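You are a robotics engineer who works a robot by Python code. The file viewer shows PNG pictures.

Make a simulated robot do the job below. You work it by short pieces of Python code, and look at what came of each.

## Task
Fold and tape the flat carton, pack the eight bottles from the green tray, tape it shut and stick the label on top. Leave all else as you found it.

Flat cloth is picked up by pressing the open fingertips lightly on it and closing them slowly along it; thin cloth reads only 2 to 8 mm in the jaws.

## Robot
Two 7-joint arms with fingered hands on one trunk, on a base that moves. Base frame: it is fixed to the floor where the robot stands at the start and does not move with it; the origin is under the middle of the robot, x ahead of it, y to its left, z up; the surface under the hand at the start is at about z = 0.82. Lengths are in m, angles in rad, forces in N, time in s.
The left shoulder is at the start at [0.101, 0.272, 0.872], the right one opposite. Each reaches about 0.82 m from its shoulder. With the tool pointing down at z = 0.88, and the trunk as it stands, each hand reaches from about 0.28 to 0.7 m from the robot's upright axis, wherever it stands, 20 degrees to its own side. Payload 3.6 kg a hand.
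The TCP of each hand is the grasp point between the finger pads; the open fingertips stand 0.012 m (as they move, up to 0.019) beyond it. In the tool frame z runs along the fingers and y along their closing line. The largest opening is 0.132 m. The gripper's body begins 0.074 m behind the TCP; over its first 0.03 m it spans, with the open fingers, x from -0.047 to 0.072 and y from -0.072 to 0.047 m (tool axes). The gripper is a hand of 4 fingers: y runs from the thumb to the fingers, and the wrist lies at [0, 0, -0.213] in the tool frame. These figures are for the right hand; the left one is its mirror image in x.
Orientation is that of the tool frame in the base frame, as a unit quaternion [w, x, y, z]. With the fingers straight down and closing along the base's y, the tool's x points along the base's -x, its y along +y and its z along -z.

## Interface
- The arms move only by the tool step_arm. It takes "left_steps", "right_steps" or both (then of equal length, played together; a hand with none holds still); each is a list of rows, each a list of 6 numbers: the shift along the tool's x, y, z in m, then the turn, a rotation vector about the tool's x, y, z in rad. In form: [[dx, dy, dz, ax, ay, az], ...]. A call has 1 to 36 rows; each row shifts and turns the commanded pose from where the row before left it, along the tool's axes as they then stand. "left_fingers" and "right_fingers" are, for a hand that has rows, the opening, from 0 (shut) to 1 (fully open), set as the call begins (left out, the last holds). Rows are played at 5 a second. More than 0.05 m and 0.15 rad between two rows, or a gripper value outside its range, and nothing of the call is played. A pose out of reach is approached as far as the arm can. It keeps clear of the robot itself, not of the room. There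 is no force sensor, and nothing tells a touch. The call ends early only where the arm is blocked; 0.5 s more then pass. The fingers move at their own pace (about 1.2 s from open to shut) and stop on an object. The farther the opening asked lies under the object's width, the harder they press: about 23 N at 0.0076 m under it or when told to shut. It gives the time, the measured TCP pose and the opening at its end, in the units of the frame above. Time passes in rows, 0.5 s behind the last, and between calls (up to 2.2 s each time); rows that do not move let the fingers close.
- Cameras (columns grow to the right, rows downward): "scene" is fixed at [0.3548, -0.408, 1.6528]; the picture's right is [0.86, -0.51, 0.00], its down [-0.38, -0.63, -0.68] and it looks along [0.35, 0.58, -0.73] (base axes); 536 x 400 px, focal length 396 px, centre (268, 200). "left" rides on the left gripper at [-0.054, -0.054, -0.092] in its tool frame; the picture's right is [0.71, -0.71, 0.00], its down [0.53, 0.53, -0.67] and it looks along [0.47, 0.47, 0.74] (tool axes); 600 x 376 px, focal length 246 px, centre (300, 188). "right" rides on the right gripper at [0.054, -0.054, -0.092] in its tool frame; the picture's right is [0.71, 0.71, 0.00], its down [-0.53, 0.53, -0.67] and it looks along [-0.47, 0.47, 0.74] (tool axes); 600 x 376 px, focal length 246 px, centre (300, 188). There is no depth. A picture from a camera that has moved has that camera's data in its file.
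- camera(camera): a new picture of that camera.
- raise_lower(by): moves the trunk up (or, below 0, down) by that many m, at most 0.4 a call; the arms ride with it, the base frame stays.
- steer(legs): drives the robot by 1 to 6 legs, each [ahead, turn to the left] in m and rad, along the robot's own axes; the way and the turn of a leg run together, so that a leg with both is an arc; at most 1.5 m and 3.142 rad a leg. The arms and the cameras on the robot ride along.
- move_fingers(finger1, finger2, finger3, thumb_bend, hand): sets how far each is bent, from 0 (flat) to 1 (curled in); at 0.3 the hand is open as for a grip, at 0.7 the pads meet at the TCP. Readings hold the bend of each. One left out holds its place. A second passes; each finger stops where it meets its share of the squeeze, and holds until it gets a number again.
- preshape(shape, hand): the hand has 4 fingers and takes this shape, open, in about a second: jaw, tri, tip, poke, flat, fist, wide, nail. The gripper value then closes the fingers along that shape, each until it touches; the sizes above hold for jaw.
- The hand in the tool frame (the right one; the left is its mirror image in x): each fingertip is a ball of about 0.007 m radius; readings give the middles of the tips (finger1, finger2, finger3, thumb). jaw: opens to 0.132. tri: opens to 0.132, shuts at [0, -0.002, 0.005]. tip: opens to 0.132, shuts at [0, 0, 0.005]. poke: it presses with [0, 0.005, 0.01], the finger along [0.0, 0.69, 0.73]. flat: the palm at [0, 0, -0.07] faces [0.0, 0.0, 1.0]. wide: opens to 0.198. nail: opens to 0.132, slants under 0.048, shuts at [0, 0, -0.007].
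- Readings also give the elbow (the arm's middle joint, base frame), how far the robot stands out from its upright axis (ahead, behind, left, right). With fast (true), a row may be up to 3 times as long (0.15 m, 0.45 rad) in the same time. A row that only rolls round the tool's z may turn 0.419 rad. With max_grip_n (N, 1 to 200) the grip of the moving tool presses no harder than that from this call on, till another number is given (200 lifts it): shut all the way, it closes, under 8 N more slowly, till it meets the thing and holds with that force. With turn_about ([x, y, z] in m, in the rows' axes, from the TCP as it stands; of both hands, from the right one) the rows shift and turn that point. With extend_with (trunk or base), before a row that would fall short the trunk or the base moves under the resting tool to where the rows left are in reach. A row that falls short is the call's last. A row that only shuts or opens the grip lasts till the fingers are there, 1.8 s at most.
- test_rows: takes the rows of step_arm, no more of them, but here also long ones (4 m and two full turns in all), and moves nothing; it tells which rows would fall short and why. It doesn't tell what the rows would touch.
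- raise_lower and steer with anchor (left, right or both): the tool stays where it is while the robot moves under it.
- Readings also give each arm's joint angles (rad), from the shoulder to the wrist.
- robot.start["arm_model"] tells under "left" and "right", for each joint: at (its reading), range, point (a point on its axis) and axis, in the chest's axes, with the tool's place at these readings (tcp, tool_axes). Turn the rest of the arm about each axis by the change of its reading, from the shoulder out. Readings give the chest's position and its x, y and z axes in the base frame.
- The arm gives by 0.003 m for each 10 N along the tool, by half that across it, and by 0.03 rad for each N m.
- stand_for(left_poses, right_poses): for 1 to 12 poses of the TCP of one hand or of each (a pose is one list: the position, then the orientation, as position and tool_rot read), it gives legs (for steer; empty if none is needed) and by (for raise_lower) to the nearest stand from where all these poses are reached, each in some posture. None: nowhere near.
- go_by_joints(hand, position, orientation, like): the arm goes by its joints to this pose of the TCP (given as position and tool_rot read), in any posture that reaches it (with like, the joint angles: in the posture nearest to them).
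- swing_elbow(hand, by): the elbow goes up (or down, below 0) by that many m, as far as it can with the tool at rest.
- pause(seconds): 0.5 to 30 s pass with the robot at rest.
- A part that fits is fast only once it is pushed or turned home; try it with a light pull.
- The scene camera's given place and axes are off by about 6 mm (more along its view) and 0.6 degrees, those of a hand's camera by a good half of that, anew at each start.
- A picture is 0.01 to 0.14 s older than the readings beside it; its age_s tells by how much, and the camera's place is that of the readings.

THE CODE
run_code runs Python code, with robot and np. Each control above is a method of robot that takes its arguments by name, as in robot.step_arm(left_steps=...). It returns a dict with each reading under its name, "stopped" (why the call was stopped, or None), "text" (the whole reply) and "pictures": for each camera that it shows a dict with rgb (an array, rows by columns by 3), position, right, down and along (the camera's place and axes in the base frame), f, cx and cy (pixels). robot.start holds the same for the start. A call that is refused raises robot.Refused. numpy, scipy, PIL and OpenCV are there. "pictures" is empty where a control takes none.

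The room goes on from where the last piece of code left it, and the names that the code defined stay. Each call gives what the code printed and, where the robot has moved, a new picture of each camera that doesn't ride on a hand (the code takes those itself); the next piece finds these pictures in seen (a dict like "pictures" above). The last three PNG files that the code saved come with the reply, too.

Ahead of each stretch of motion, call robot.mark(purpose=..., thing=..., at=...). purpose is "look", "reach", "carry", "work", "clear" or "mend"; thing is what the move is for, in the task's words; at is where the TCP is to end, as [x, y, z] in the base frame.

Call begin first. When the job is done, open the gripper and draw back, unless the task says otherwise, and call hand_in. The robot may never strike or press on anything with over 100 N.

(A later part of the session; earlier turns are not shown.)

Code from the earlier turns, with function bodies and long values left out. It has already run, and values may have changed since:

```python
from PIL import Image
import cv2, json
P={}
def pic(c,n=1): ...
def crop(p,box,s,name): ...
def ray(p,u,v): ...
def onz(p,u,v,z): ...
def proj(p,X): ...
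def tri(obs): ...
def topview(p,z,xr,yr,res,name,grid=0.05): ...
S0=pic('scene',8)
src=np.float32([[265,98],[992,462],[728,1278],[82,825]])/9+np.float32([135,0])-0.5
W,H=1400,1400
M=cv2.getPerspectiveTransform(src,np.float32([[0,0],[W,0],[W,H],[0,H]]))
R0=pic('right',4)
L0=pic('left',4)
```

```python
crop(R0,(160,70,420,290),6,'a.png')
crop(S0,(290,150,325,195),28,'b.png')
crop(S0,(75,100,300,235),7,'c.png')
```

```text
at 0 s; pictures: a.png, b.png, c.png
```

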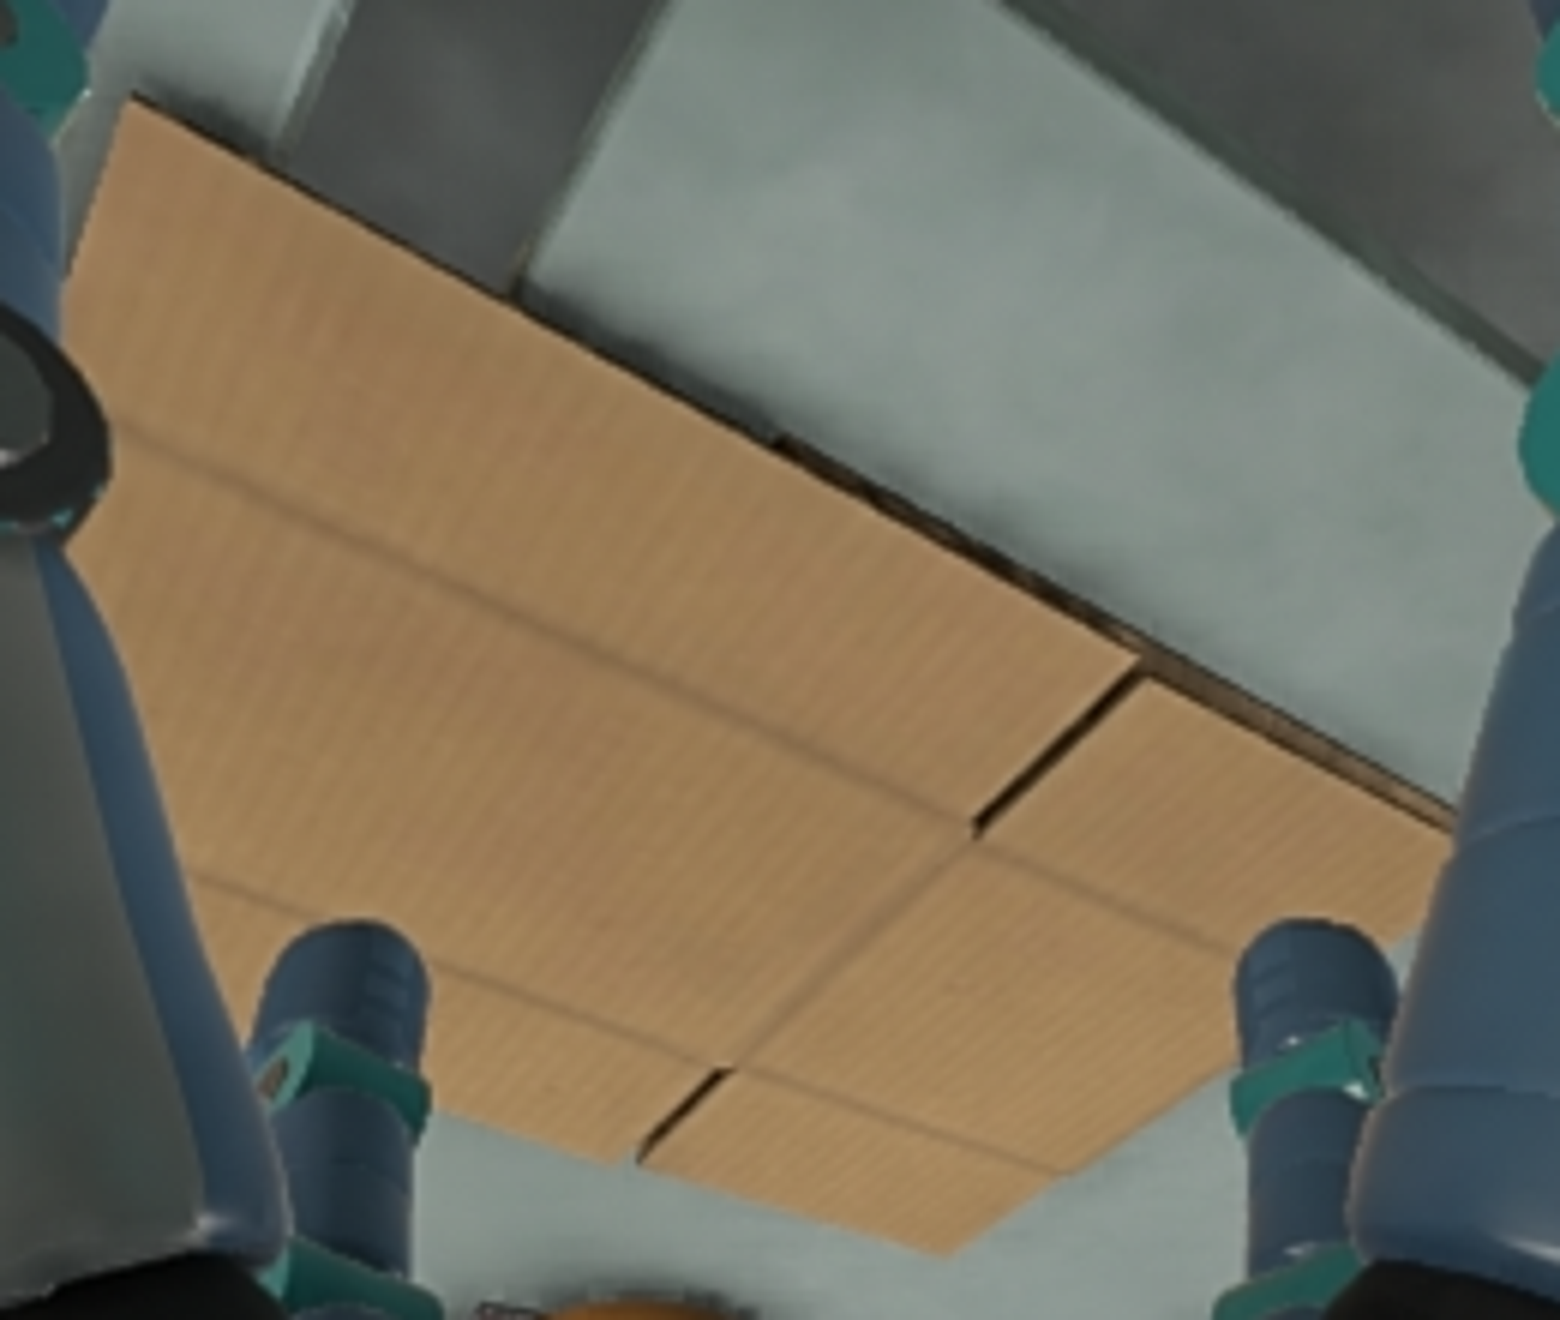

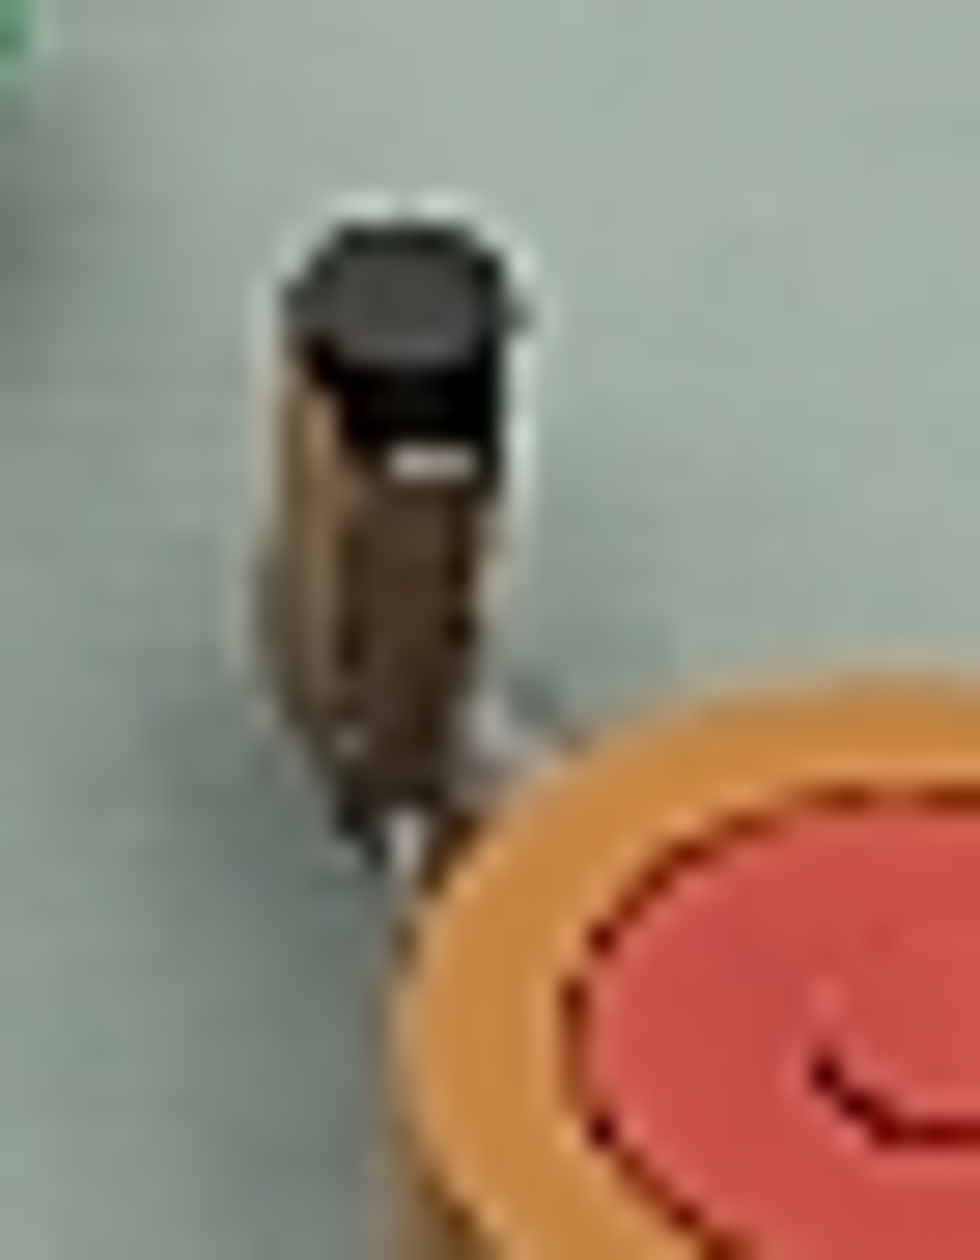

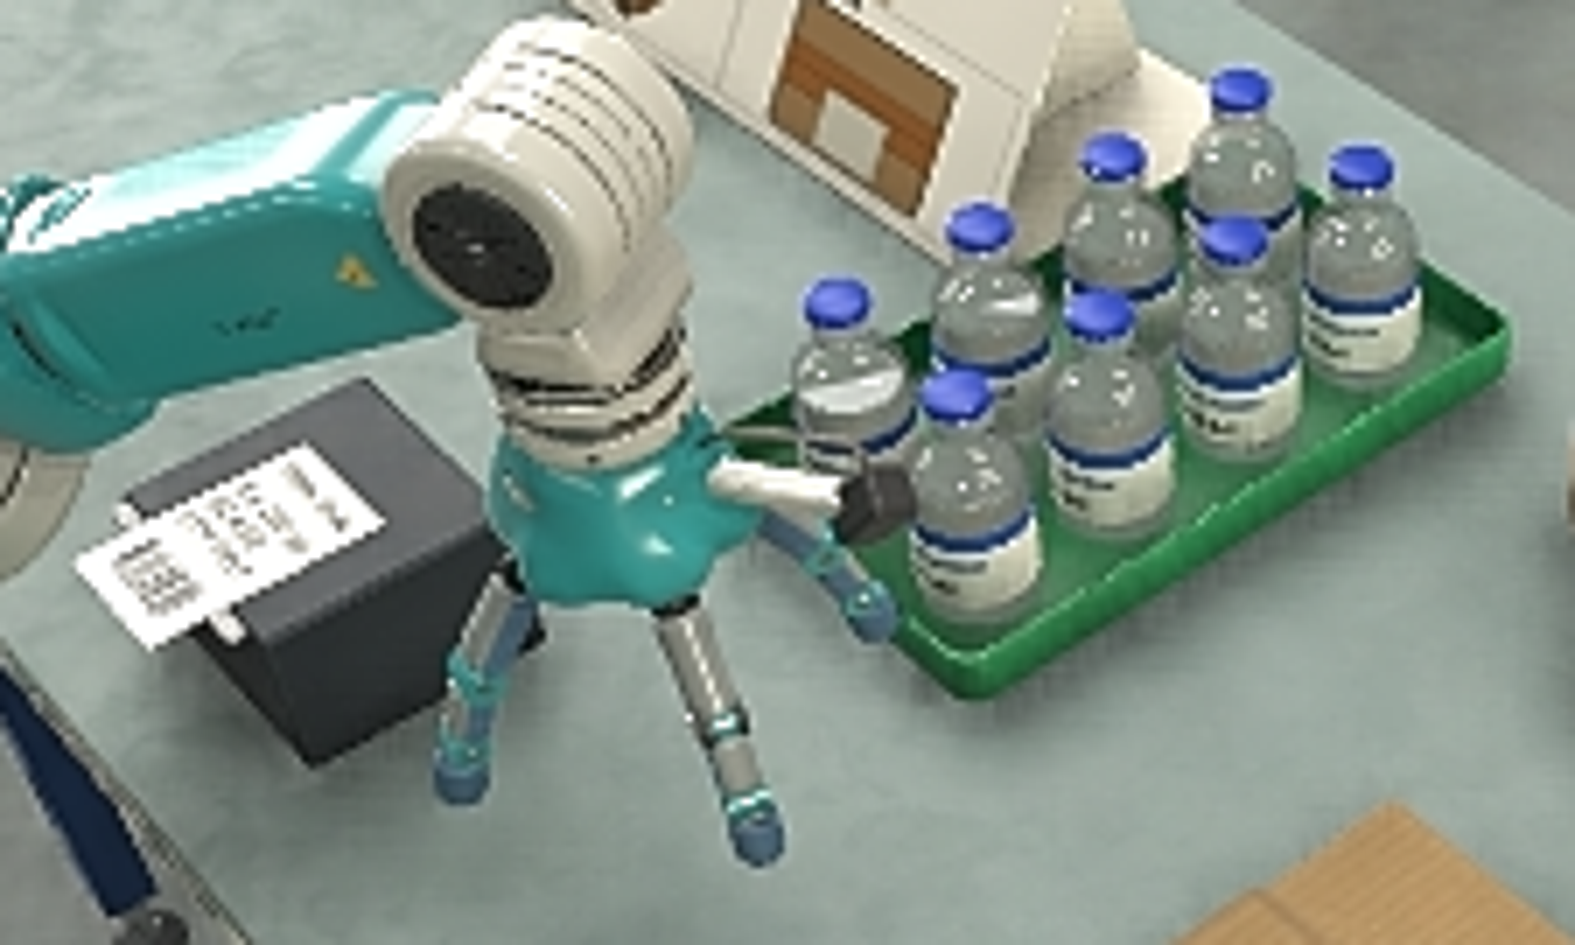

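```python
from scipy.spatial.transform import Rotation as Rot, Slerp
from scipy.optimize import least_squares
np.set_printoptions(precision=4,suppress=True,linewidth=160)
def q2R(q): return Rot.from_quat([q[1],q[2],q[3],q[0]]).as_matrix()
def R2q(R):
    x,y,z,w=Rot.from_matrix(R).as_quat(); return [w,x,y,z]
def rv(v): return Rot.from_rotvec(np.asarray(v,float)).as_matrix()
def Rz(a): return rv([0,0,a])
def Rx(a): return rv([a,0,0])
def Ry(a): return rv([0,a,0])
D=np.pi/180
ST=dict(robot.start)
def sp(x,y): return (215+x/7,205+y/7)
def rp(x,y): return (160+x/6,70+y/6)
pts={'farleft':(sp(412,64),rp(947,1258)),'Afar':(sp(277,155),rp(1068,1174)),'Bfar':(sp(535,358),rp(728,1069)),'Bfartip':(sp(655,255),rp(638,1162)),'nearright':(sp(638,1282),rp(133,97))}
for k,(a,b) in pts.items(): print(k,tri([(S0,*a),(R0,*b)]))
print('scene on z .828')
for k,a in {'farleft':(412,64),'Afar':(277,155),'Bfar':(535,358),'Cfar':(1088,830),'Cnear':(810,1128),'farright':(1211,692),'nearright':(638,1282)}.items(): print(k,onz(S0,*sp(*a),0.828))
print('right on z .828')
for k,a in {'farleft':(947,1258),'Afar':(1068,1174),'Bfar':(728,1069),'Bnear':(977,838),'Bneartip':(1143,665),'nearright':(133,97),'lowD':(778,435)}.items(): print(k,onz(R0,*rp(*a),0.828))
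# label stand corners: scene / left / right
def sc(x,y): return (75+x/7,100+y/7)
print('stand near bottom',tri([(S0,*sc(313,770)),(L0,807/3,663/3),(R0,1582/3,771/3)]))
print('stand far bottom',tri([(S0,*sc(548,640)),(L0,592/3,577/3),(R0,1434/3,834/3)]))
print('label c1',tri([(S0,*sc(152,652)),(L0,830/3,846/3),(R0,1750/3,866/3)]))
print('label c2',tri([(S0,*sc(75,565)),(L0,768/3,899/3),(R0,1788/3,889/3)]))
# fingertip check in scene
for h in ['left','right']:
    R=q2R(ST[h+'_tool_rot']); 
    for t in ST[h+'_fingertips']: print(h,proj(S0,np.array(ST[h+'_position'])+R@np.array(t)))
print([sc(*a) for a in [(872,612),(757,838),(460,778)]],sp(417,825),sp(312,1262))
```

```text
farleft (array([0.7301, 0.1816, 0.8403]), [array([1.3, 0.5]), array([1.8, 0.4])])
Afar (array([0.6642, 0.1701, 0.8389]), [array([1.6, 0.4]), array([2.2, 0.3])])
Bfar (array([0.6909, 0.0387, 0.8488]), [array([0.8, 0.5]), array([1.2, 0.5])])
Bfartip (array([0.7541, 0.056 , 0.8454]), [array([0.7, 0.5]), array([1. , 0.5])])
nearright (array([ 0.5496, -0.2267,  0.8495]), [array([ 0.3, -2.3]), array([-1. , -4.4])])
scene on z .828
farleft [0.7336 0.194  0.828 ]
Afar [0.6654 0.1814 0.828 ]
Bfar [0.6988 0.0526 0.828 ]
Cfar [ 0.7502 -0.1867  0.828 ]
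Cnear [ 0.6193 -0.2157  0.828 ]
farright [ 0.8163 -0.1707  0.828 ]
nearright [ 0.5519 -0.2251  0.828 ]
right on z .828
farleft [0.7469 0.1955 0.828 ]
Afar [0.6773 0.1814 0.828 ]
Bfar [0.7147 0.0557 0.828 ]
Bnear [0.5868 0.0308 0.828 ]
Bneartip [0.5175 0.0132 0.828 ]
nearright [ 0.5654 -0.2257  0.828 ]
lowD [ 0.5336 -0.0939  0.828 ]
stand near bottom (array([0.382 , 0.4429, 0.8157]), [array([ 2.3, -1.9]), array([1. , 0.6]), array([ 2.3, -2.5])])
stand far bottom (array([0.4879, 0.4642, 0.8157]), [array([ 1.9, -1.7]), array([2.3, 0.5]), array([ 1.3, -1.6])])
label c1 (array([0.3439, 0.4597, 0.8909]), [array([ 1.8, -2.3]), array([ 1.5, -0.5]), array([ 2.2, -2.4])])
label c2 (array([0.3305, 0.5236, 0.89  ]), [array([ 1.9, -2. ]), array([ 1.2, -1.4]), array([ 3.4, -1.5])])
left [204.1811 186.1177]
left [165.385 179.263]
left [146.9759 208.9438]
left [188.6121 217.2133]
right [202.6568 363.2011]
right [222.8714 307.3228]
right [278.1759 320.0589]
right [263.9704 380.2314]
[(199.57142857142856, 187.42857142857144), (183.14285714285714, 219.71428571428572), (140.71428571428572, 211.14285714285714)] (274.57142857142856, 322.8571428571429) (259.57142857142856, 385.2857142857143)
at 0 s; pictures: none, as the robot has not moved
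```

```python
AM=robot.start['arm_model']
def fk_chest(h,q,full=False):
    m=AM[h]; R=np.eye(3); t=np.zeros(3); pts=[];axs=[]
    for i in range(7):
        a=np.array(m['axis'][i]); a=a/np.linalg.norm(a); p=np.array(m['point'][i])
        pts.append(R@p+t); axs.append(R@a)
        Ri=rv(a*(q[i]-m['at'][i])); t=R@(p-Ri@p)+t; R=R@Ri
    TA=np.array(m['tool_axes']).T
    if full: return R@np.array(m['tcp'])+t, R@TA, np.array(pts), np.array(axs)
    return R@np.array(m['tcp'])+t, R@TA
def chest(st=None):
    st=st or ST
    return np.array(st['chest position']), np.array(st['chest axes']).T
def fk(h,q,ch=None):
    c,C=ch or chest(); p,R,pts,axs=fk_chest(h,q,True); return c+C@p, C@R, c+pts@C.T, axs@C.T
for h in ['left','right']:
    p,R,pts,axs=fk(h,ST[h+'_joint angles']); print(p,R,pts,np.linalg.norm(pts[3]-pts[1]),np.linalg.norm(pts[5]-pts[3]),sep='\n')
RD=np.array([[-1,0,0],[0,1,0],[0,0,-1.]])
def pose(p,R): return list(map(float,p))+list(map(float,R2q(R)))
Rd=Rz(12.7*D)@RD
print(robot.stand_for(left_poses=[pose([0.86,0.51,0.95],Rd),pose([0.64,0.39,0.95],Rd),pose([0.6,0.1,0.95],Rd)]))
print(robot.stand_for(right_poses=[pose([0.93,0.07,0.85],Rd)]))
print(robot.stand_for(left_poses=[pose([0.86,0.51,0.95],Rd),pose([0.6,0.1,0.95],Rd)],right_poses=[pose([0.93,0.07,0.85],Rd),pose([0.6,0.1,0.95],Rd)]))
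print(robot.test_rows(right_steps=[[-0.47,0.22,0.16,0,0,0]]))
```

```text
[0.4988 0.2625 0.9675]
[[-0.9999 -0.0007  0.0002]
 [-0.0007  1.      0.0007]
 [-0.0002  0.0007 -0.9999]]
[[0.079  0.214  0.8435]
 [0.1015 0.2717 0.8716]
 [0.159  0.3269 0.9207]
 [0.3075 0.4322 1.0448]
 [0.3786 0.3926 1.0971]
 [0.4987 0.2623 1.1804]
 [0.4988 0.2624 1.1254]]
0.31336470593313026
0.2895018316477797
[ 0.4597 -0.1488  1.0113]
[[-1.     -0.001   0.0017]
 [-0.0009  1.      0.0002]
 [-0.0017  0.0002 -1.    ]]
[[ 0.079  -0.2152  0.8435]
 [ 0.0997 -0.2724  0.874 ]
 [ 0.1621 -0.3062  0.9352]
 [ 0.3151 -0.3577  1.085 ]
 [ 0.3723 -0.3031  1.1405]
 [ 0.4593 -0.1489  1.2242]
 [ 0.4594 -0.1488  1.1691]]
0.3133393973715391
0.28948842998849506
{'stopped': None, 'text': 'legs: [[0.0, 0.588], [0.2704, 0.0], [0.0, -1.112]]\nby: 0.2', 'legs': [[0.0, 0.588], [0.2704, 0.0], [0.0, -1.112]], 'by': 0.2, 'pictures': {}}
{'stopped': None, 'text': 'legs: [[0.0, 0.464], [0.3354, 0.0], [0.0, 0.059]]\nby: 0.2', 'legs': [[0.0, 0.464], [0.3354, 0.0], [0.0, 0.059]], 'by': 0.2, 'pictures': {}}
{'stopped': None, 'text': 'legs: None\nby: None', 'legs': None, 'by': None, 'pictures': {}}
{'stopped': None, 'text': 'right hand would fall short: row 1 (row 1: joint 6 at its end (1 is at the shoulder); short by 0.398 m and 0.0 rad; no clear posture reaches the last pose from here; it does with the base 0.45 m ahead and 0.0 to the left; with extend_with the robot looks for a place from which the rows are in reach)\nright fingertips at the last pose, as now bent (base frame): [[0.857, 0.072, 0.846], [0.929, 0.144, 0.846], [1.001, 0.072, 0.846], [0.929, -0.001, 0.846]]', 'right hand would fall short': 'row 1 (row 1: joint 6 at its end (1 is at the shoulder); short by 0.398 m and 0.0 rad; no clear posture reaches the last pose from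 here; it does with the base 0.45 m ahead and 0.0 to the left; with extend_with the robot looks for a place from which the rows are in reach)', 'right fingertips at the last pose, as now bent (base frame)': [[0.857, 0.072, 0.846], [0.929, 0.144, 0.846], [1.001, 0.072, 0.846], [0.929, -0.001, 0.846]], 'pictures': {}}
at 0 s; pictures: scene
```

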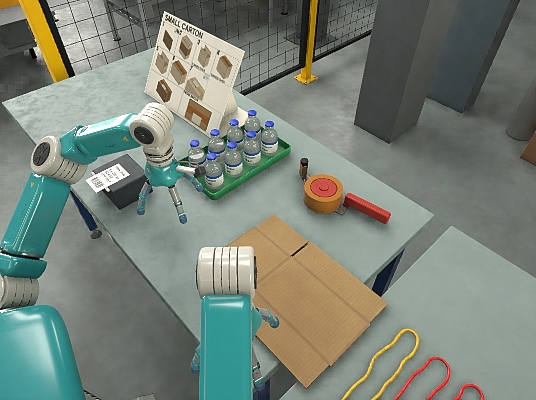

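```python
CAL={c:np.zeros(6) for c in ['scene','left','right']}
def cal(p,c,par=None):
    par=CAL[c] if par is None else par
    raw=p.get('raw') or {k:np.array(p[k]) for k in ['position','right','down','along']}
    A=np.stack([raw['right'],raw['down'],raw['along']],1)
    U,_,Vt=np.linalg.svd(A); A=U@Vt
    A2=A@rv(par[:3]); q=dict(p); q['raw']=raw; q['cam']=c
    q['position']=raw['position']+A@par[3:]; q['right'],q['down'],q['along']=A2.T
    return q
S0=cal(S0,'scene');R0=cal(R0,'right');L0=cal(L0,'left')
KN=[]  # (pic,u,v,X,sigma)
UN={}  # name -> list of (pic,u,v,sigma)
ZT=set() # names on table plane
def tipw(st,h,i): return np.array(st[h+'_position'])+q2R(st[h+'_tool_rot'])@np.array(st[h+'_fingertips'][i])
for i,a in [(0,sc(872,612)),(3,sc(757,838)),(2,sc(460,778))]: KN.append((S0,*a,tipw(ST,'left',i),1.0))
KN.append((S0,*sp(417,828),tipw(ST,'right',2),1.0)); KN.append((S0,*sp(312,1266),tipw(ST,'right',3),1.0))
for k,(a,b) in pts.items(): UN[k]=[(S0,*a,0.6),(R0,*b,0.6)]
UN['stand1']=[(S0,*sc(313,770),.6),(L0,807/3,663/3,.6),(R0,1582/3,771/3,.6)]
UN['stand2']=[(S0,*sc(548,640),.8),(L0,592/3,577/3,.6),(R0,1434/3,834/3,.6)]
UN['lab1']=[(S0,*sc(152,652),.6),(L0,830/3,846/3,.6),(R0,1750/3,866/3,.6)]
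UN['lab2']=[(S0,*sc(75,565),.6),(L0,768/3,899/3,.6),(R0,1788/3,889/3,.6)]
ZT|={'stand1','stand2'}
def BA(verbose=True):
    names=list(UN); X0=[tri([(cal(o[0],o[0]['cam']),o[1],o[2]) for o in UN[k]])[0] for k in names]
    cams=['scene','left','right']
    def f(x):
        par={c:x[6*i:6*i+6] for i,c in enumerate(cams)}; zt=x[18]; X=x[19:].reshape(-1,3); r=[]
        r+=list(par['scene']/[.008,.008,.008,.005,.005,.009])
        for c in cams[1:]: r+=list(par[c]/[.005,.005,.005,.0025,.0025,.004])
        r.append((zt-0.82)/0.004)
        cache={}
        def g(p):
            if id(p) not in cache: cache[id(p)]=cal(p,p['cam'],par[p['cam']])
            return cache[id(p)]
        for p,u,v,Xk,s in KN: r+=list((proj(g(p),Xk)-[u,v])/s)
        for k,Xi in zip(names,X):
            for p,u,v,s in UN[k]: r+=list((proj(g(p),Xi)-[u,v])/s)
            if k in ZT: r.append((Xi[2]-zt)/0.0005)
        return np.array(r)
    x0=np.concatenate([CAL[c] for c in cams]+[[0.82],np.ravel(X0)])
    s=least_squares(f,x0,loss='soft_l1',f_scale=1.5,x_scale=0.005)
    for i,c in enumerate(cams): CAL[c]=s.x[6*i:6*i+6]
    out=dict(zip(names,s.x[19:].reshape(-1,3)))
    if verbose:
        print('cost',s.cost,'zt',s.x[18]); print(CAL)
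        for p,u,v,Xk,sg in KN: print('kn',np.round(proj(cal(p,p['cam']),Xk)-[u,v],1),end=' ')
        print()
        for k in names: print(k,out[k],[np.round(proj(cal(p,p['cam']),out[k])-[u,v],1).tolist() for p,u,v,sg in UN[k]])
    return out,s.x[18]
out,zt=BA()
S0=cal(S0,'scene');R0=cal(R0,'right');L0=cal(L0,'left')
print('table edge',[onz(R0,u/3,v/3,zt) for u,v in [(865,122),(1245,405),(745,358)]],[onz(L0,u/3,v/3,zt) for u,v in [(1660,10),(850,755)]],[onz(S0,u/3,v/3,zt) for u,v in [(833,1090),(1303,645),(6,310),(330,700)]])
print('lowD',onz(R0,*rp(778,435),zt))
```

```text
Traceback (most recent call last):
  File "code7", line 18, in <module>
    for k,(a,b) in pts.items(): UN[k]=[(S0,*a,0.6),(R0,*b,0.6)]
                   ^^^^^^^^^
AttributeError: 'numpy.ndarray' object has no attribute 'items'. Did you mean: 'item'?
at 0 s; pictures: none, as the robot has not moved
```

```python
pp={'farleft':(sp(412,64),rp(947,1258)),'Afar':(sp(277,155),rp(1068,1174)),'Bfar':(sp(535,358),rp(728,1069)),'Bfartip':(sp(655,255),rp(638,1162)),'nearright':(sp(638,1282),rp(133,97))}
for k,(a,b) in pp.items(): UN[k]=[(S0,*a,0.6),(R0,*b,0.6)]
UN['stand1']=[(S0,*sc(313,770),.6),(L0,807/3,663/3,.6),(R0,1582/3,771/3,.6)]
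UN['stand2']=[(S0,*sc(548,640),.8),(L0,592/3,577/3,.6),(R0,1434/3,834/3,.6)]
UN['lab1']=[(S0,*sc(152,652),.6),(L0,830/3,846/3,.6),(R0,1750/3,866/3,.6)]
UN['lab2']=[(S0,*sc(75,565),.6),(L0,768/3,899/3,.6),(R0,1788/3,889/3,.6)]
ZT|={'stand1','stand2'}
def BA(verbose=True):
    names=list(UN); X0=[tri([(cal(o[0],o[0]['cam']),o[1],o[2]) for o in UN[k]])[0] for k in names]
    cams=['scene','left','right']
    def f(x):
        par={c:x[6*i:6*i+6] for i,c in enumerate(cams)}; zt=x[18]; X=x[19:].reshape(-1,3); r=[]
        r+=list(par['scene']/[.008,.008,.008,.005,.005,.009])
        for c in cams[1:]: r+=list(par[c]/[.005,.005,.005,.0025,.0025,.004])
        r.append((zt-0.82)/0.004)
        cache={}
        def g(p):
            if id(p) not in cache: cache[id(p)]=cal(p,p['cam'],par[p['cam']])
            return cache[id(p)]
        for p,u,v,Xk,s in KN: r+=list((proj(g(p),Xk)-[u,v])/s)
        for k,Xi in zip(names,X):
            for p,u,v,s in UN[k]: r+=list((proj(g(p),Xi)-[u,v])/s)
            if k in ZT: r.append((Xi[2]-zt)/0.0005)
        return np.array(r)
    x0=np.concatenate([CAL[c] for c in cams]+[[0.82],np.ravel(X0)])
    s=least_squares(f,x0,loss='soft_l1',f_scale=1.5,x_scale=0.005)
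    for i,c in enumerate(cams): CAL[c]=s.x[6*i:6*i+6]
    out=dict(zip(names,s.x[19:].reshape(-1,3)))
    if verbose:
        print('cost',s.cost,'zt',s.x[18]); print(CAL)
        for p,u,v,Xk,sg in KN: print('kn',np.round(proj(cal(p,p['cam']),Xk)-[u,v],1),end=' ')
        print()
        for k in names: print(k,out[k],[np.round(proj(cal(p,p['cam']),out[k])-[u,v],1).tolist() for p,u,v,sg in UN[k]])
    return out,s.x[18]
out,zt=BA()
S0=cal(S0,'scene');R0=cal(R0,'right');L0=cal(L0,'left')
print('table edge',[onz(R0,u/3,v/3,zt) for u,v in [(865,122),(1245,405),(745,358)]],[onz(L0,u/3,v/3,zt) for u,v in [(1660,10),(850,755)]],[onz(S0,u/3,v/3,zt) for u,v in [(833,1090),(1303,645),(6,310),(330,700)]])
print('lowD',onz(R0,*rp(778,435),zt))
```

```text
cost 5.685748127120125 zt 0.8221298386902195
{'scene': array([ 0.0029,  0.0071,  0.002 ,  0.003 , -0.0017,  0.0087]), 'left': array([ 0.0032,  0.0012,  0.001 ,  0.0008, -0.0014,  0.0014]), 'right': array([-0.0008, -0.0011,  0.0018,  0.0005, -0.0001,  0.0024])}
kn [-0.1  0.5] kn [ 0.5 -0.2] kn [0.7 0.1] kn [-0.6  0.5] kn [-0.  -0.5] 
farleft [0.7461 0.1939 0.8284] [[0.1, 0.0], [0.1, 0.0]]
Afar [0.6789 0.1829 0.8263] [[0.2, 0.0], [0.1, 0.0]]
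Bfar [0.7084 0.0505 0.8331] [[0.1, 0.1], [0.1, 0.0]]
Bfartip [0.772  0.0667 0.8316] [[0.1, 0.0], [0.1, 0.0]]
nearright [ 0.5605 -0.2237  0.8356] [[0.0, -0.2], [-0.0, -0.1]]
stand1 [0.3901 0.4325 0.8222] [[0.2, -0.0], [-0.1, 0.2], [-0.0, -0.3]]
stand2 [0.4928 0.454  0.8221] [[-0.6, 0.2], [-0.0, -0.1], [-0.0, 0.2]]
lab1 [0.3525 0.4504 0.8952] [[-0.4, -0.4], [0.2, 0.3], [-0.6, -0.2]]
lab2 [0.3399 0.5117 0.8943] [[0.0, 0.1], [-0.1, -0.5], [0.3, 0.4]]
table edge [array([ 0.453 , -0.1716,  0.8221]), array([0.4156, 0.0145, 0.8221]), array([ 0.5485, -0.1488,  0.8221])] [array([0.4003, 0.0843, 0.8221]), array([0.3231, 0.475 , 0.8221])] [array([ 0.5412, -0.1508,  0.8221]), array([ 1.1268, -0.0325,  0.8221]), array([0.1767, 1.1721, 0.8221]), array([0.343 , 0.3648, 0.8221])]
lowD [ 0.5365 -0.0909  0.8221]
at 0 s; pictures: none, as the robot has not moved
```

```python
TH=11.6*D; TO=np.array([0.453,-0.1716,0.0]); RT=Rz(TH); ZTAB=0.822
def toT(X): return (np.asarray(X,float)-TO)@RT
def toB(X): return np.asarray(X,float)@RT.T+TO
def upd(r):
    for k,v in r.items():
        if k not in('pictures','text'): ST[k]=v
    return r
def meas(h): return toT(ST[h+'_position']), RT.T@q2R(ST[h+'_tool_rot'])
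def show():
    for h in ['left','right']:
        p,R=meas(h); print(h,'T',p,'z',R[:,2],'x',R[:,0],'q',np.round(ST[h+'_joint angles'],2),'w',ST[h+'_grip_width'],'elbow',toT(ST[h+'_elbow']))
    print('stopped',ST['stopped'],'t',ST['time_s'],'base',toT(list(ST['robot x, y, heading'][:2])+[0]),(ST['robot x, y, heading'][2]-TH)/D,'chest',toT(ST['chest position']),np.round(ST['chest axes'][0],3),ST['stands out'],ST['trunk travel left (down, up)'])
def shot(c,n=2):
    p=cal(pic(c,n),c); p['st']=dict(ST); return p
def save(p,name,s=3):
    im=Image.fromarray(p['rgb']); im.resize((int(im.width*s),int(im.height*s)),Image.BICUBIC).save(name)
for k in out: print(k,toT(out[k]))
for k,a in {'Cfar':(1088,830),'Cnear':(810,1128),'farright':(1211,692)}.items(): print(k,toT(onz(S0,*sp(*a),0.834)))
robot.mark(purpose='reach',thing='flat carton',at=[0.46,-0.147,1.26])
r=upd(robot.raise_lower(by=0.25)); show()
L1=shot('left');R1=shot('right');S1=shot('scene')
save(L1,'a.png');save(R1,'b.png');save(S1,'c.png')
```

```text
farleft [0.3606 0.2991 0.8284]
Afar [0.2926 0.3018 0.8263]
Bfar [0.2948 0.1662 0.8331]
Bfartip [0.3604 0.1693 0.8316]
nearright [ 0.0949 -0.0726  0.8356]
stand1 [0.0598 0.6044 0.8222]
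stand2 [0.1648 0.6048 0.8221]
lab1 [0.0266 0.6295 0.8952]
lab2 [0.0266 0.6921 0.8943]
Cfar [ 0.295  -0.0759  0.834 ]
Cnear [ 0.1622 -0.0773  0.834 ]
farright [ 0.3625 -0.074   0.834 ]
left T [0.1325 0.4177 1.2153] z [ 0.0016 -0.0024 -1.    ] x [-0.9796  0.2011 -0.002 ] q [ 2.1   0.98 -1.38  1.1  -1.14  2.01 -0.91] w 0.1319 elbow [-0.0565  0.5932  1.2964]
right T [0.0119 0.0225 1.2583] z [ 0.0012 -0.0043 -1.    ] x [-0.9796  0.2011 -0.002 ] q [ 2.28  0.76 -1.43  1.02  2.16 -2.02 -0.7 ] w 0.1319 elbow [-0.204  -0.1165  1.3338]
stopped None t 3.7 base [-0.4123  0.2609  0.    ] -11.6 chest [-0.3968  0.2559  1.0949] [ 0.999  0.    -0.051] [0.579, 0.25, 0.467, 0.394] [-0.375, 0.301]
at 4 s; pictures: scene, a.png, b.png, c.png
```

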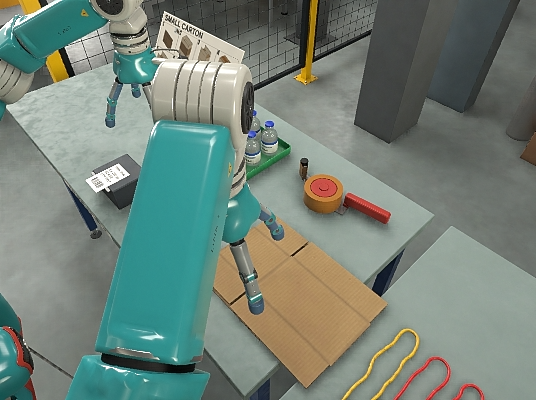

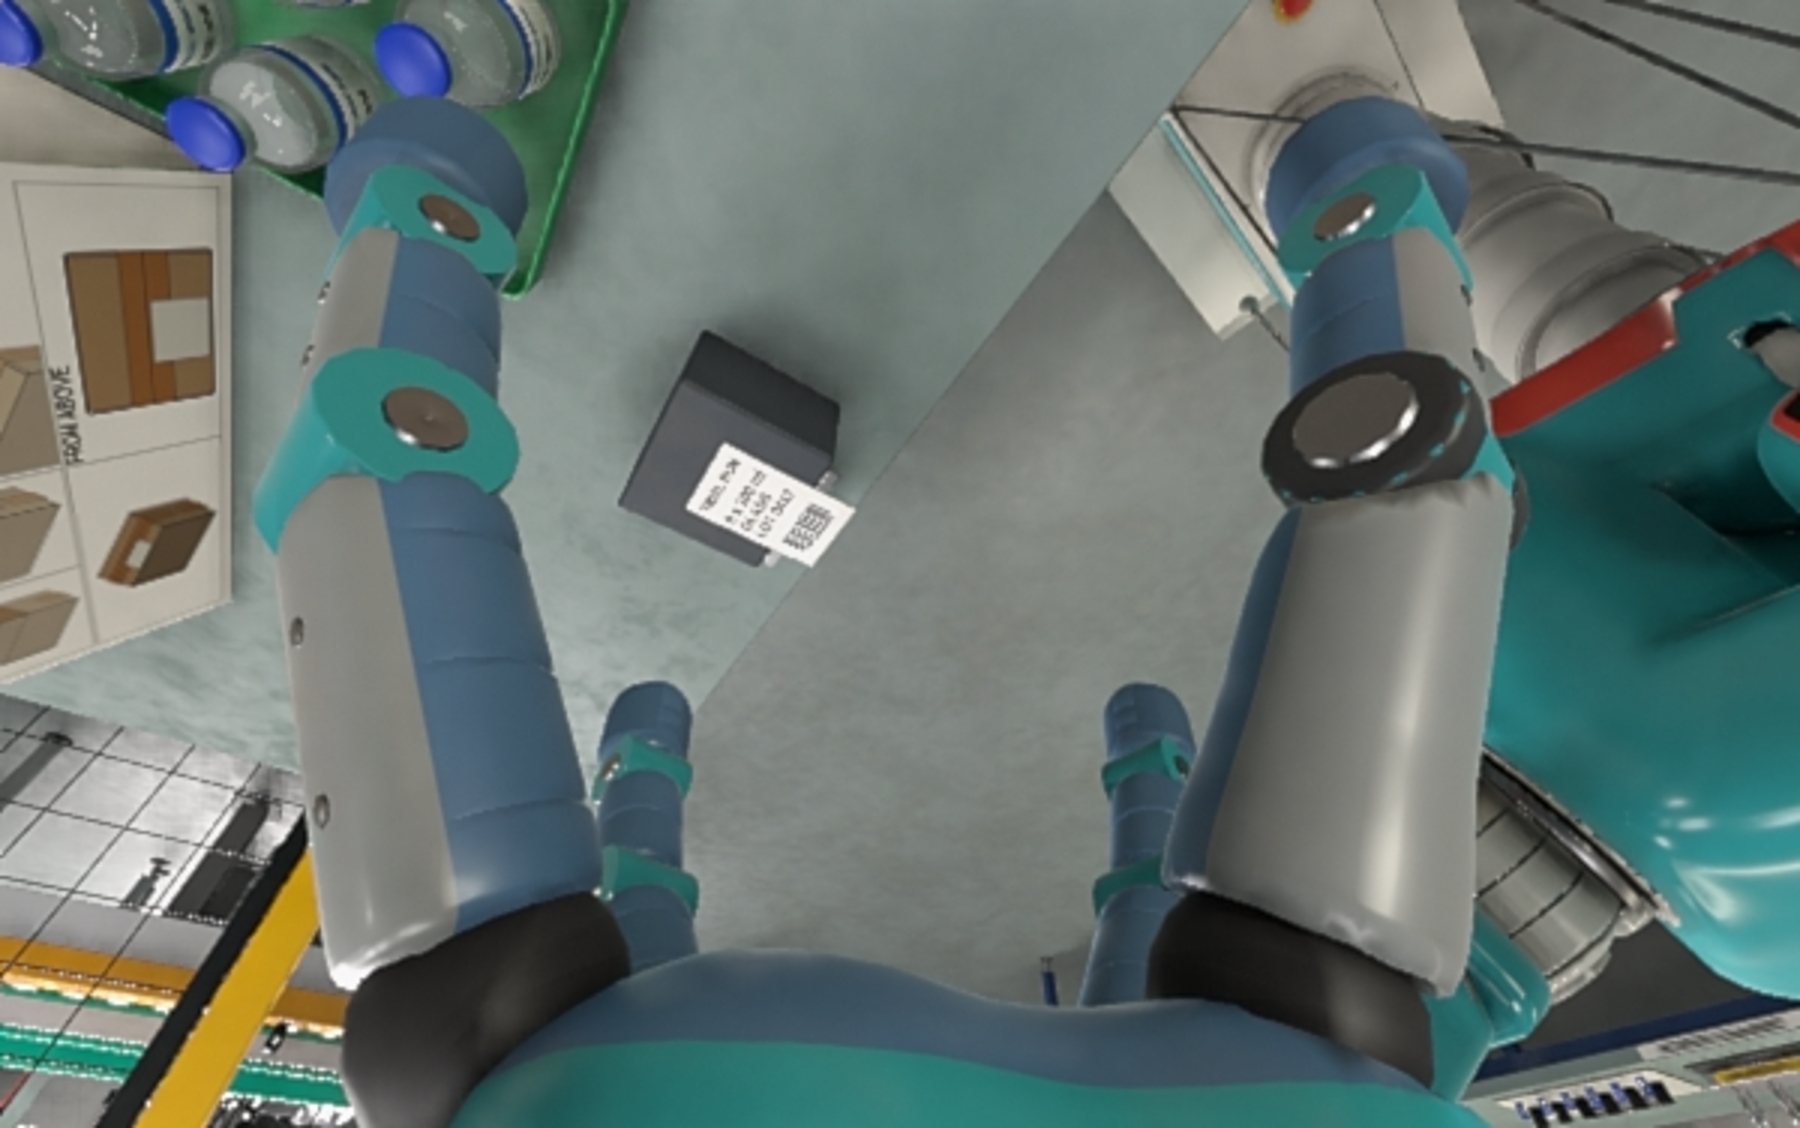

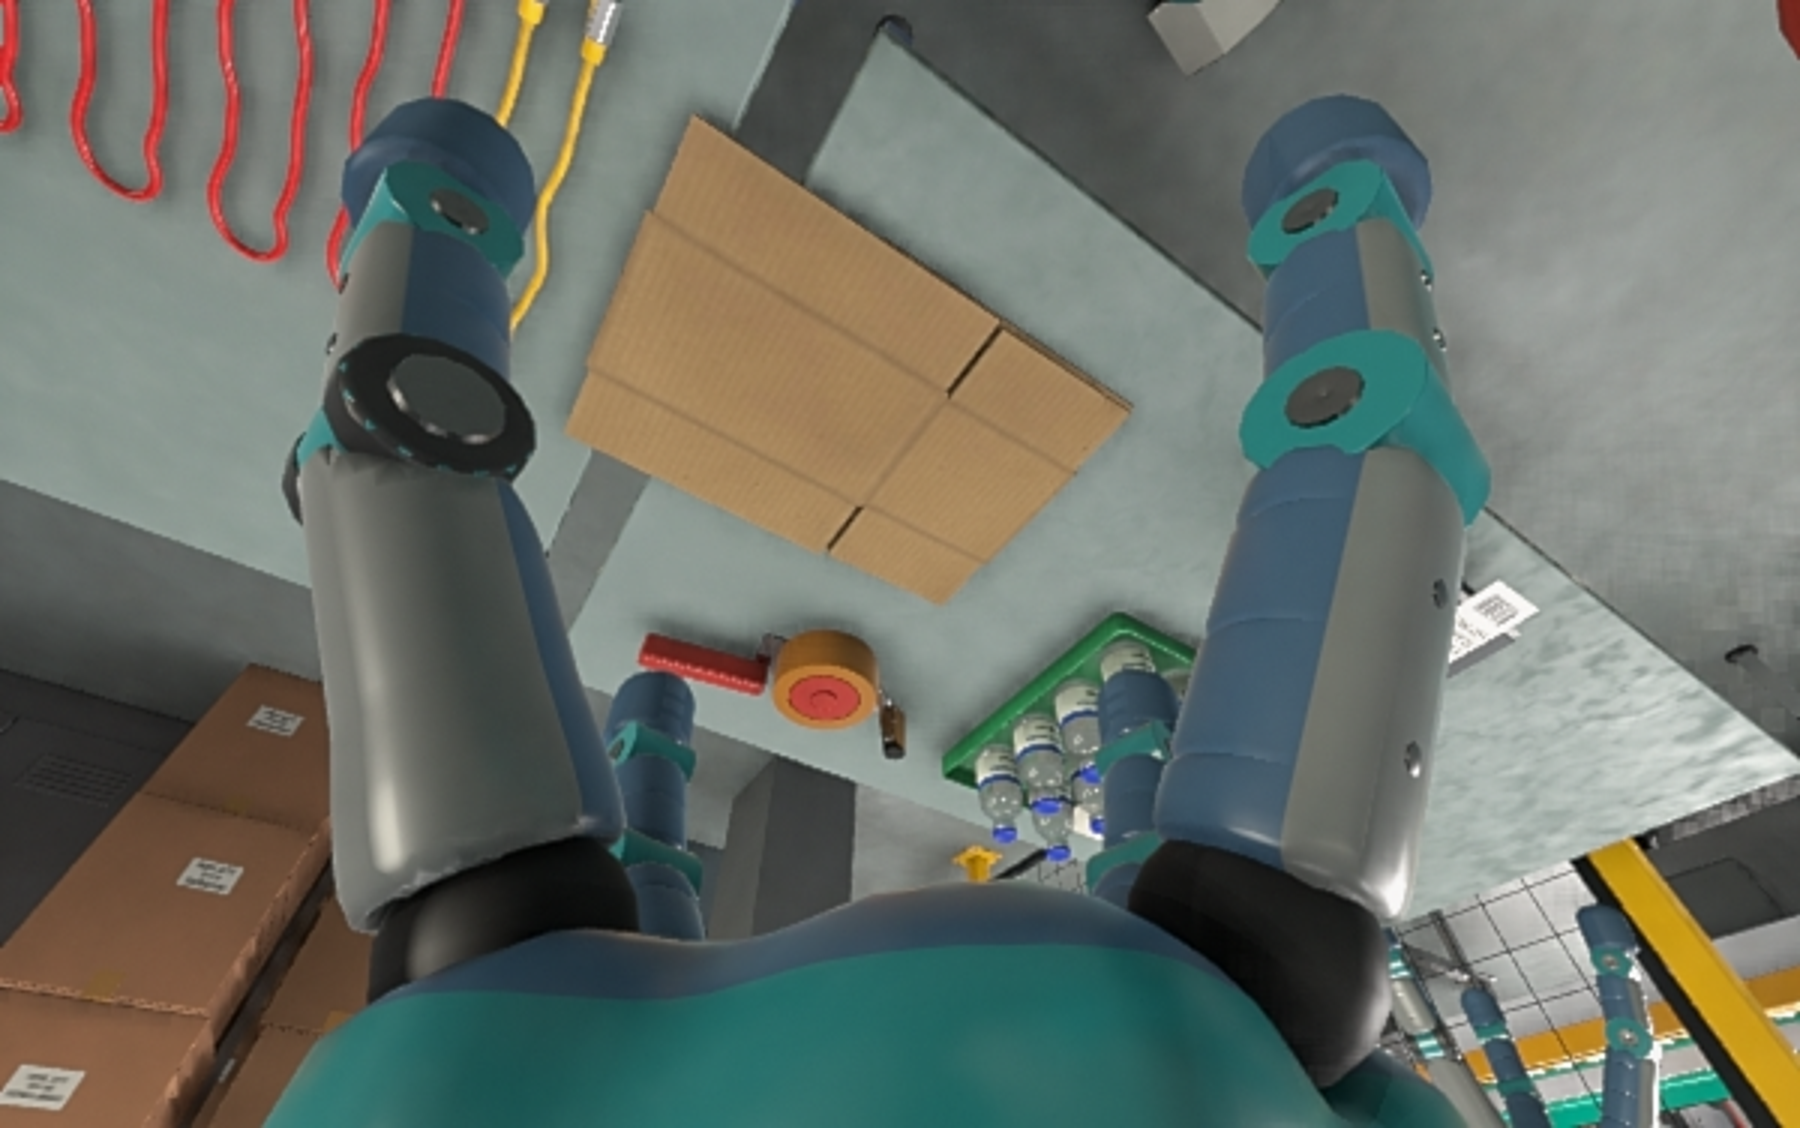

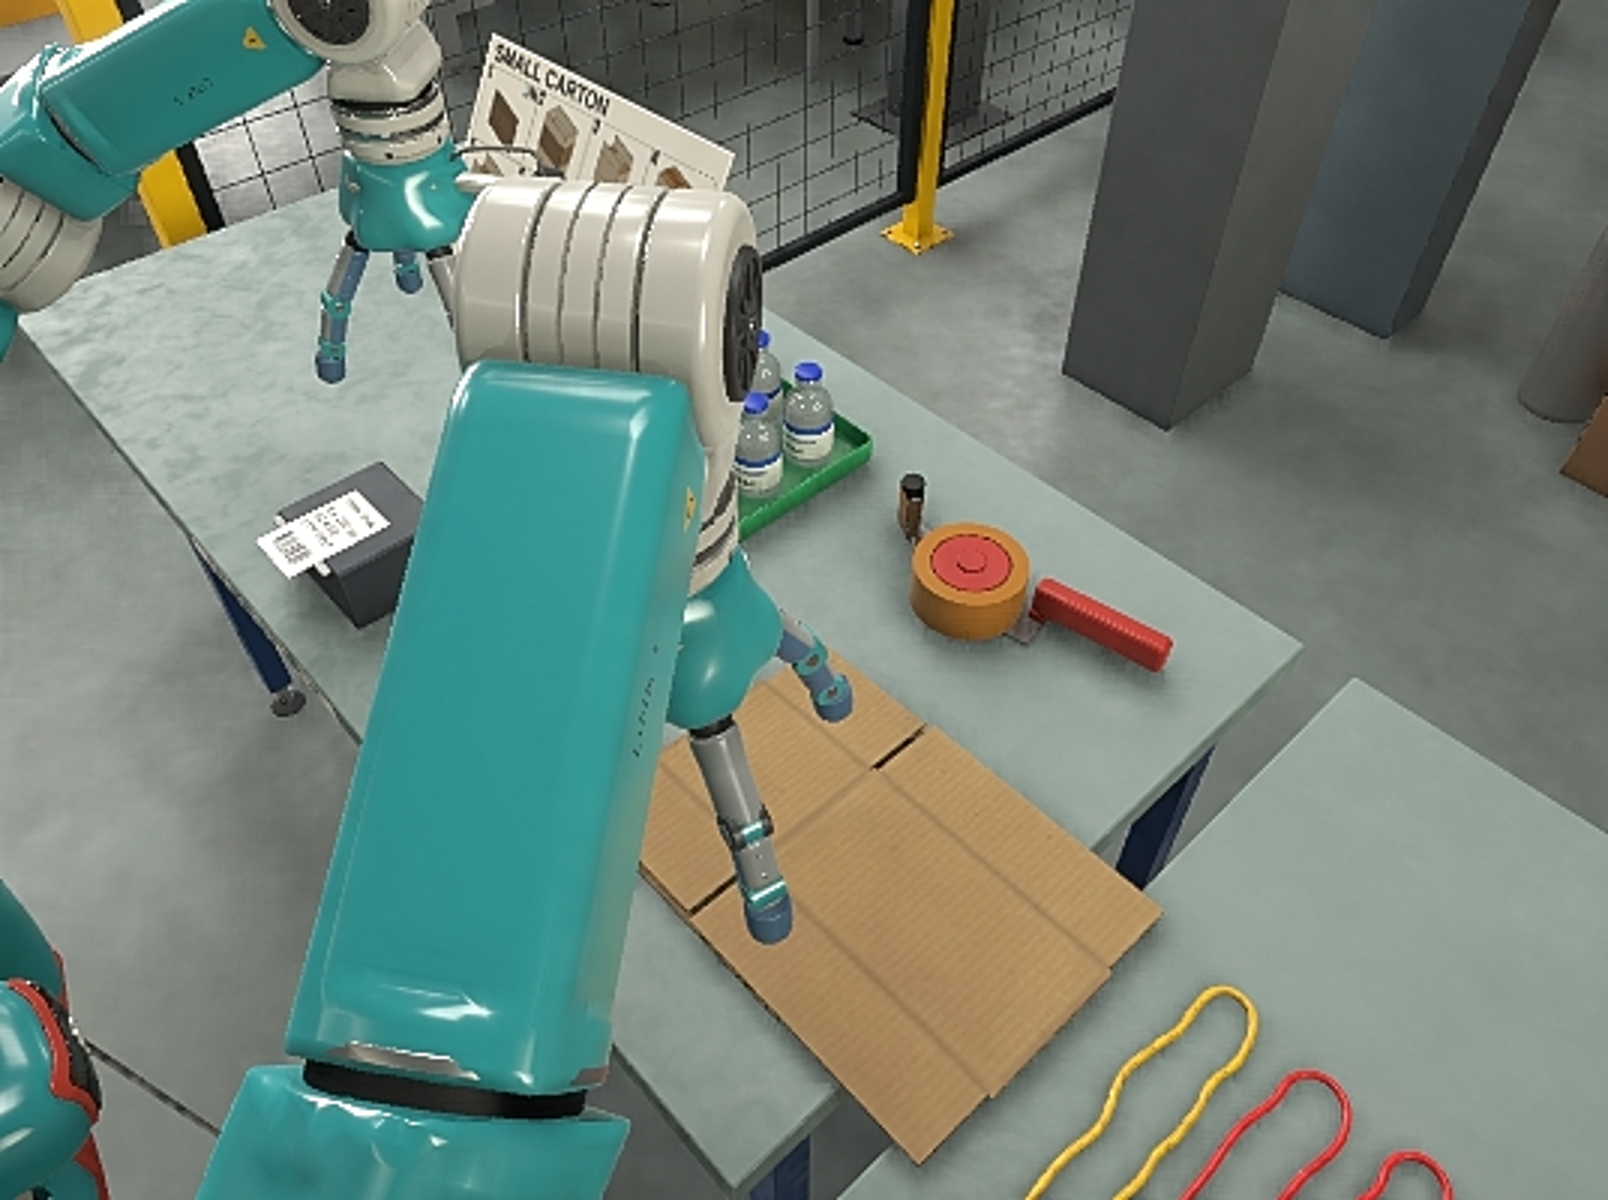

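```python
def t3(*obs): 
    X,e=tri([(cal(p,p['cam']),u,v) for p,u,v in obs]); return toT(X),[a.tolist() for a in e]
print('base corner',tri([(R0,1245/3,110/3),(R1,1188/3,75/3)]),tri([(R0,1290/3,88/3),(R1,1222/3,55/3)]),tri([(R0,1200/3,40/3),(R1,1148/3,15/3)]))
print('base on z', [onz(L1,u/3,v/3,z) for u,v,z in [(1172,110,0.25),(1220,340,0.05),(1108,190,0.05),(1290,300,0.25)]])
print('foot',toT(onz(R1,893/3,30/3,0.02)),toT(onz(R0,887/3,52/3,0.02)))
crop(R1,(200,195,320,265),12,'a.png')
crop(R1,(175,25,390,215),7,'b.png')
crop(R1,(305,195,405,295),12,'c.png')
```

```text
base corner (array([0.2398, 0.2377, 0.0392]), [array([ 0.2, -0.3]), array([-0.1,  0.2])]) (array([0.1989, 0.2354, 0.0847]), [array([ 0.2, -0.3]), array([-0.1,  0.2])]) (array([0.2438, 0.1306, 0.0489]), [array([ 0.2, -0.4]), array([-0.2,  0.3])])
base on z [array([0.1807, 0.1008, 0.25  ]), array([-0.2649,  0.2107,  0.05  ]), array([0.0859, 0.2096, 0.05  ]), array([-0.1512,  0.1075,  0.25  ])]
foot [0.071  0.0465 0.02  ] [0.0712 0.0406 0.02  ]
at 4 s; pictures: a.png, b.png, c.png
```

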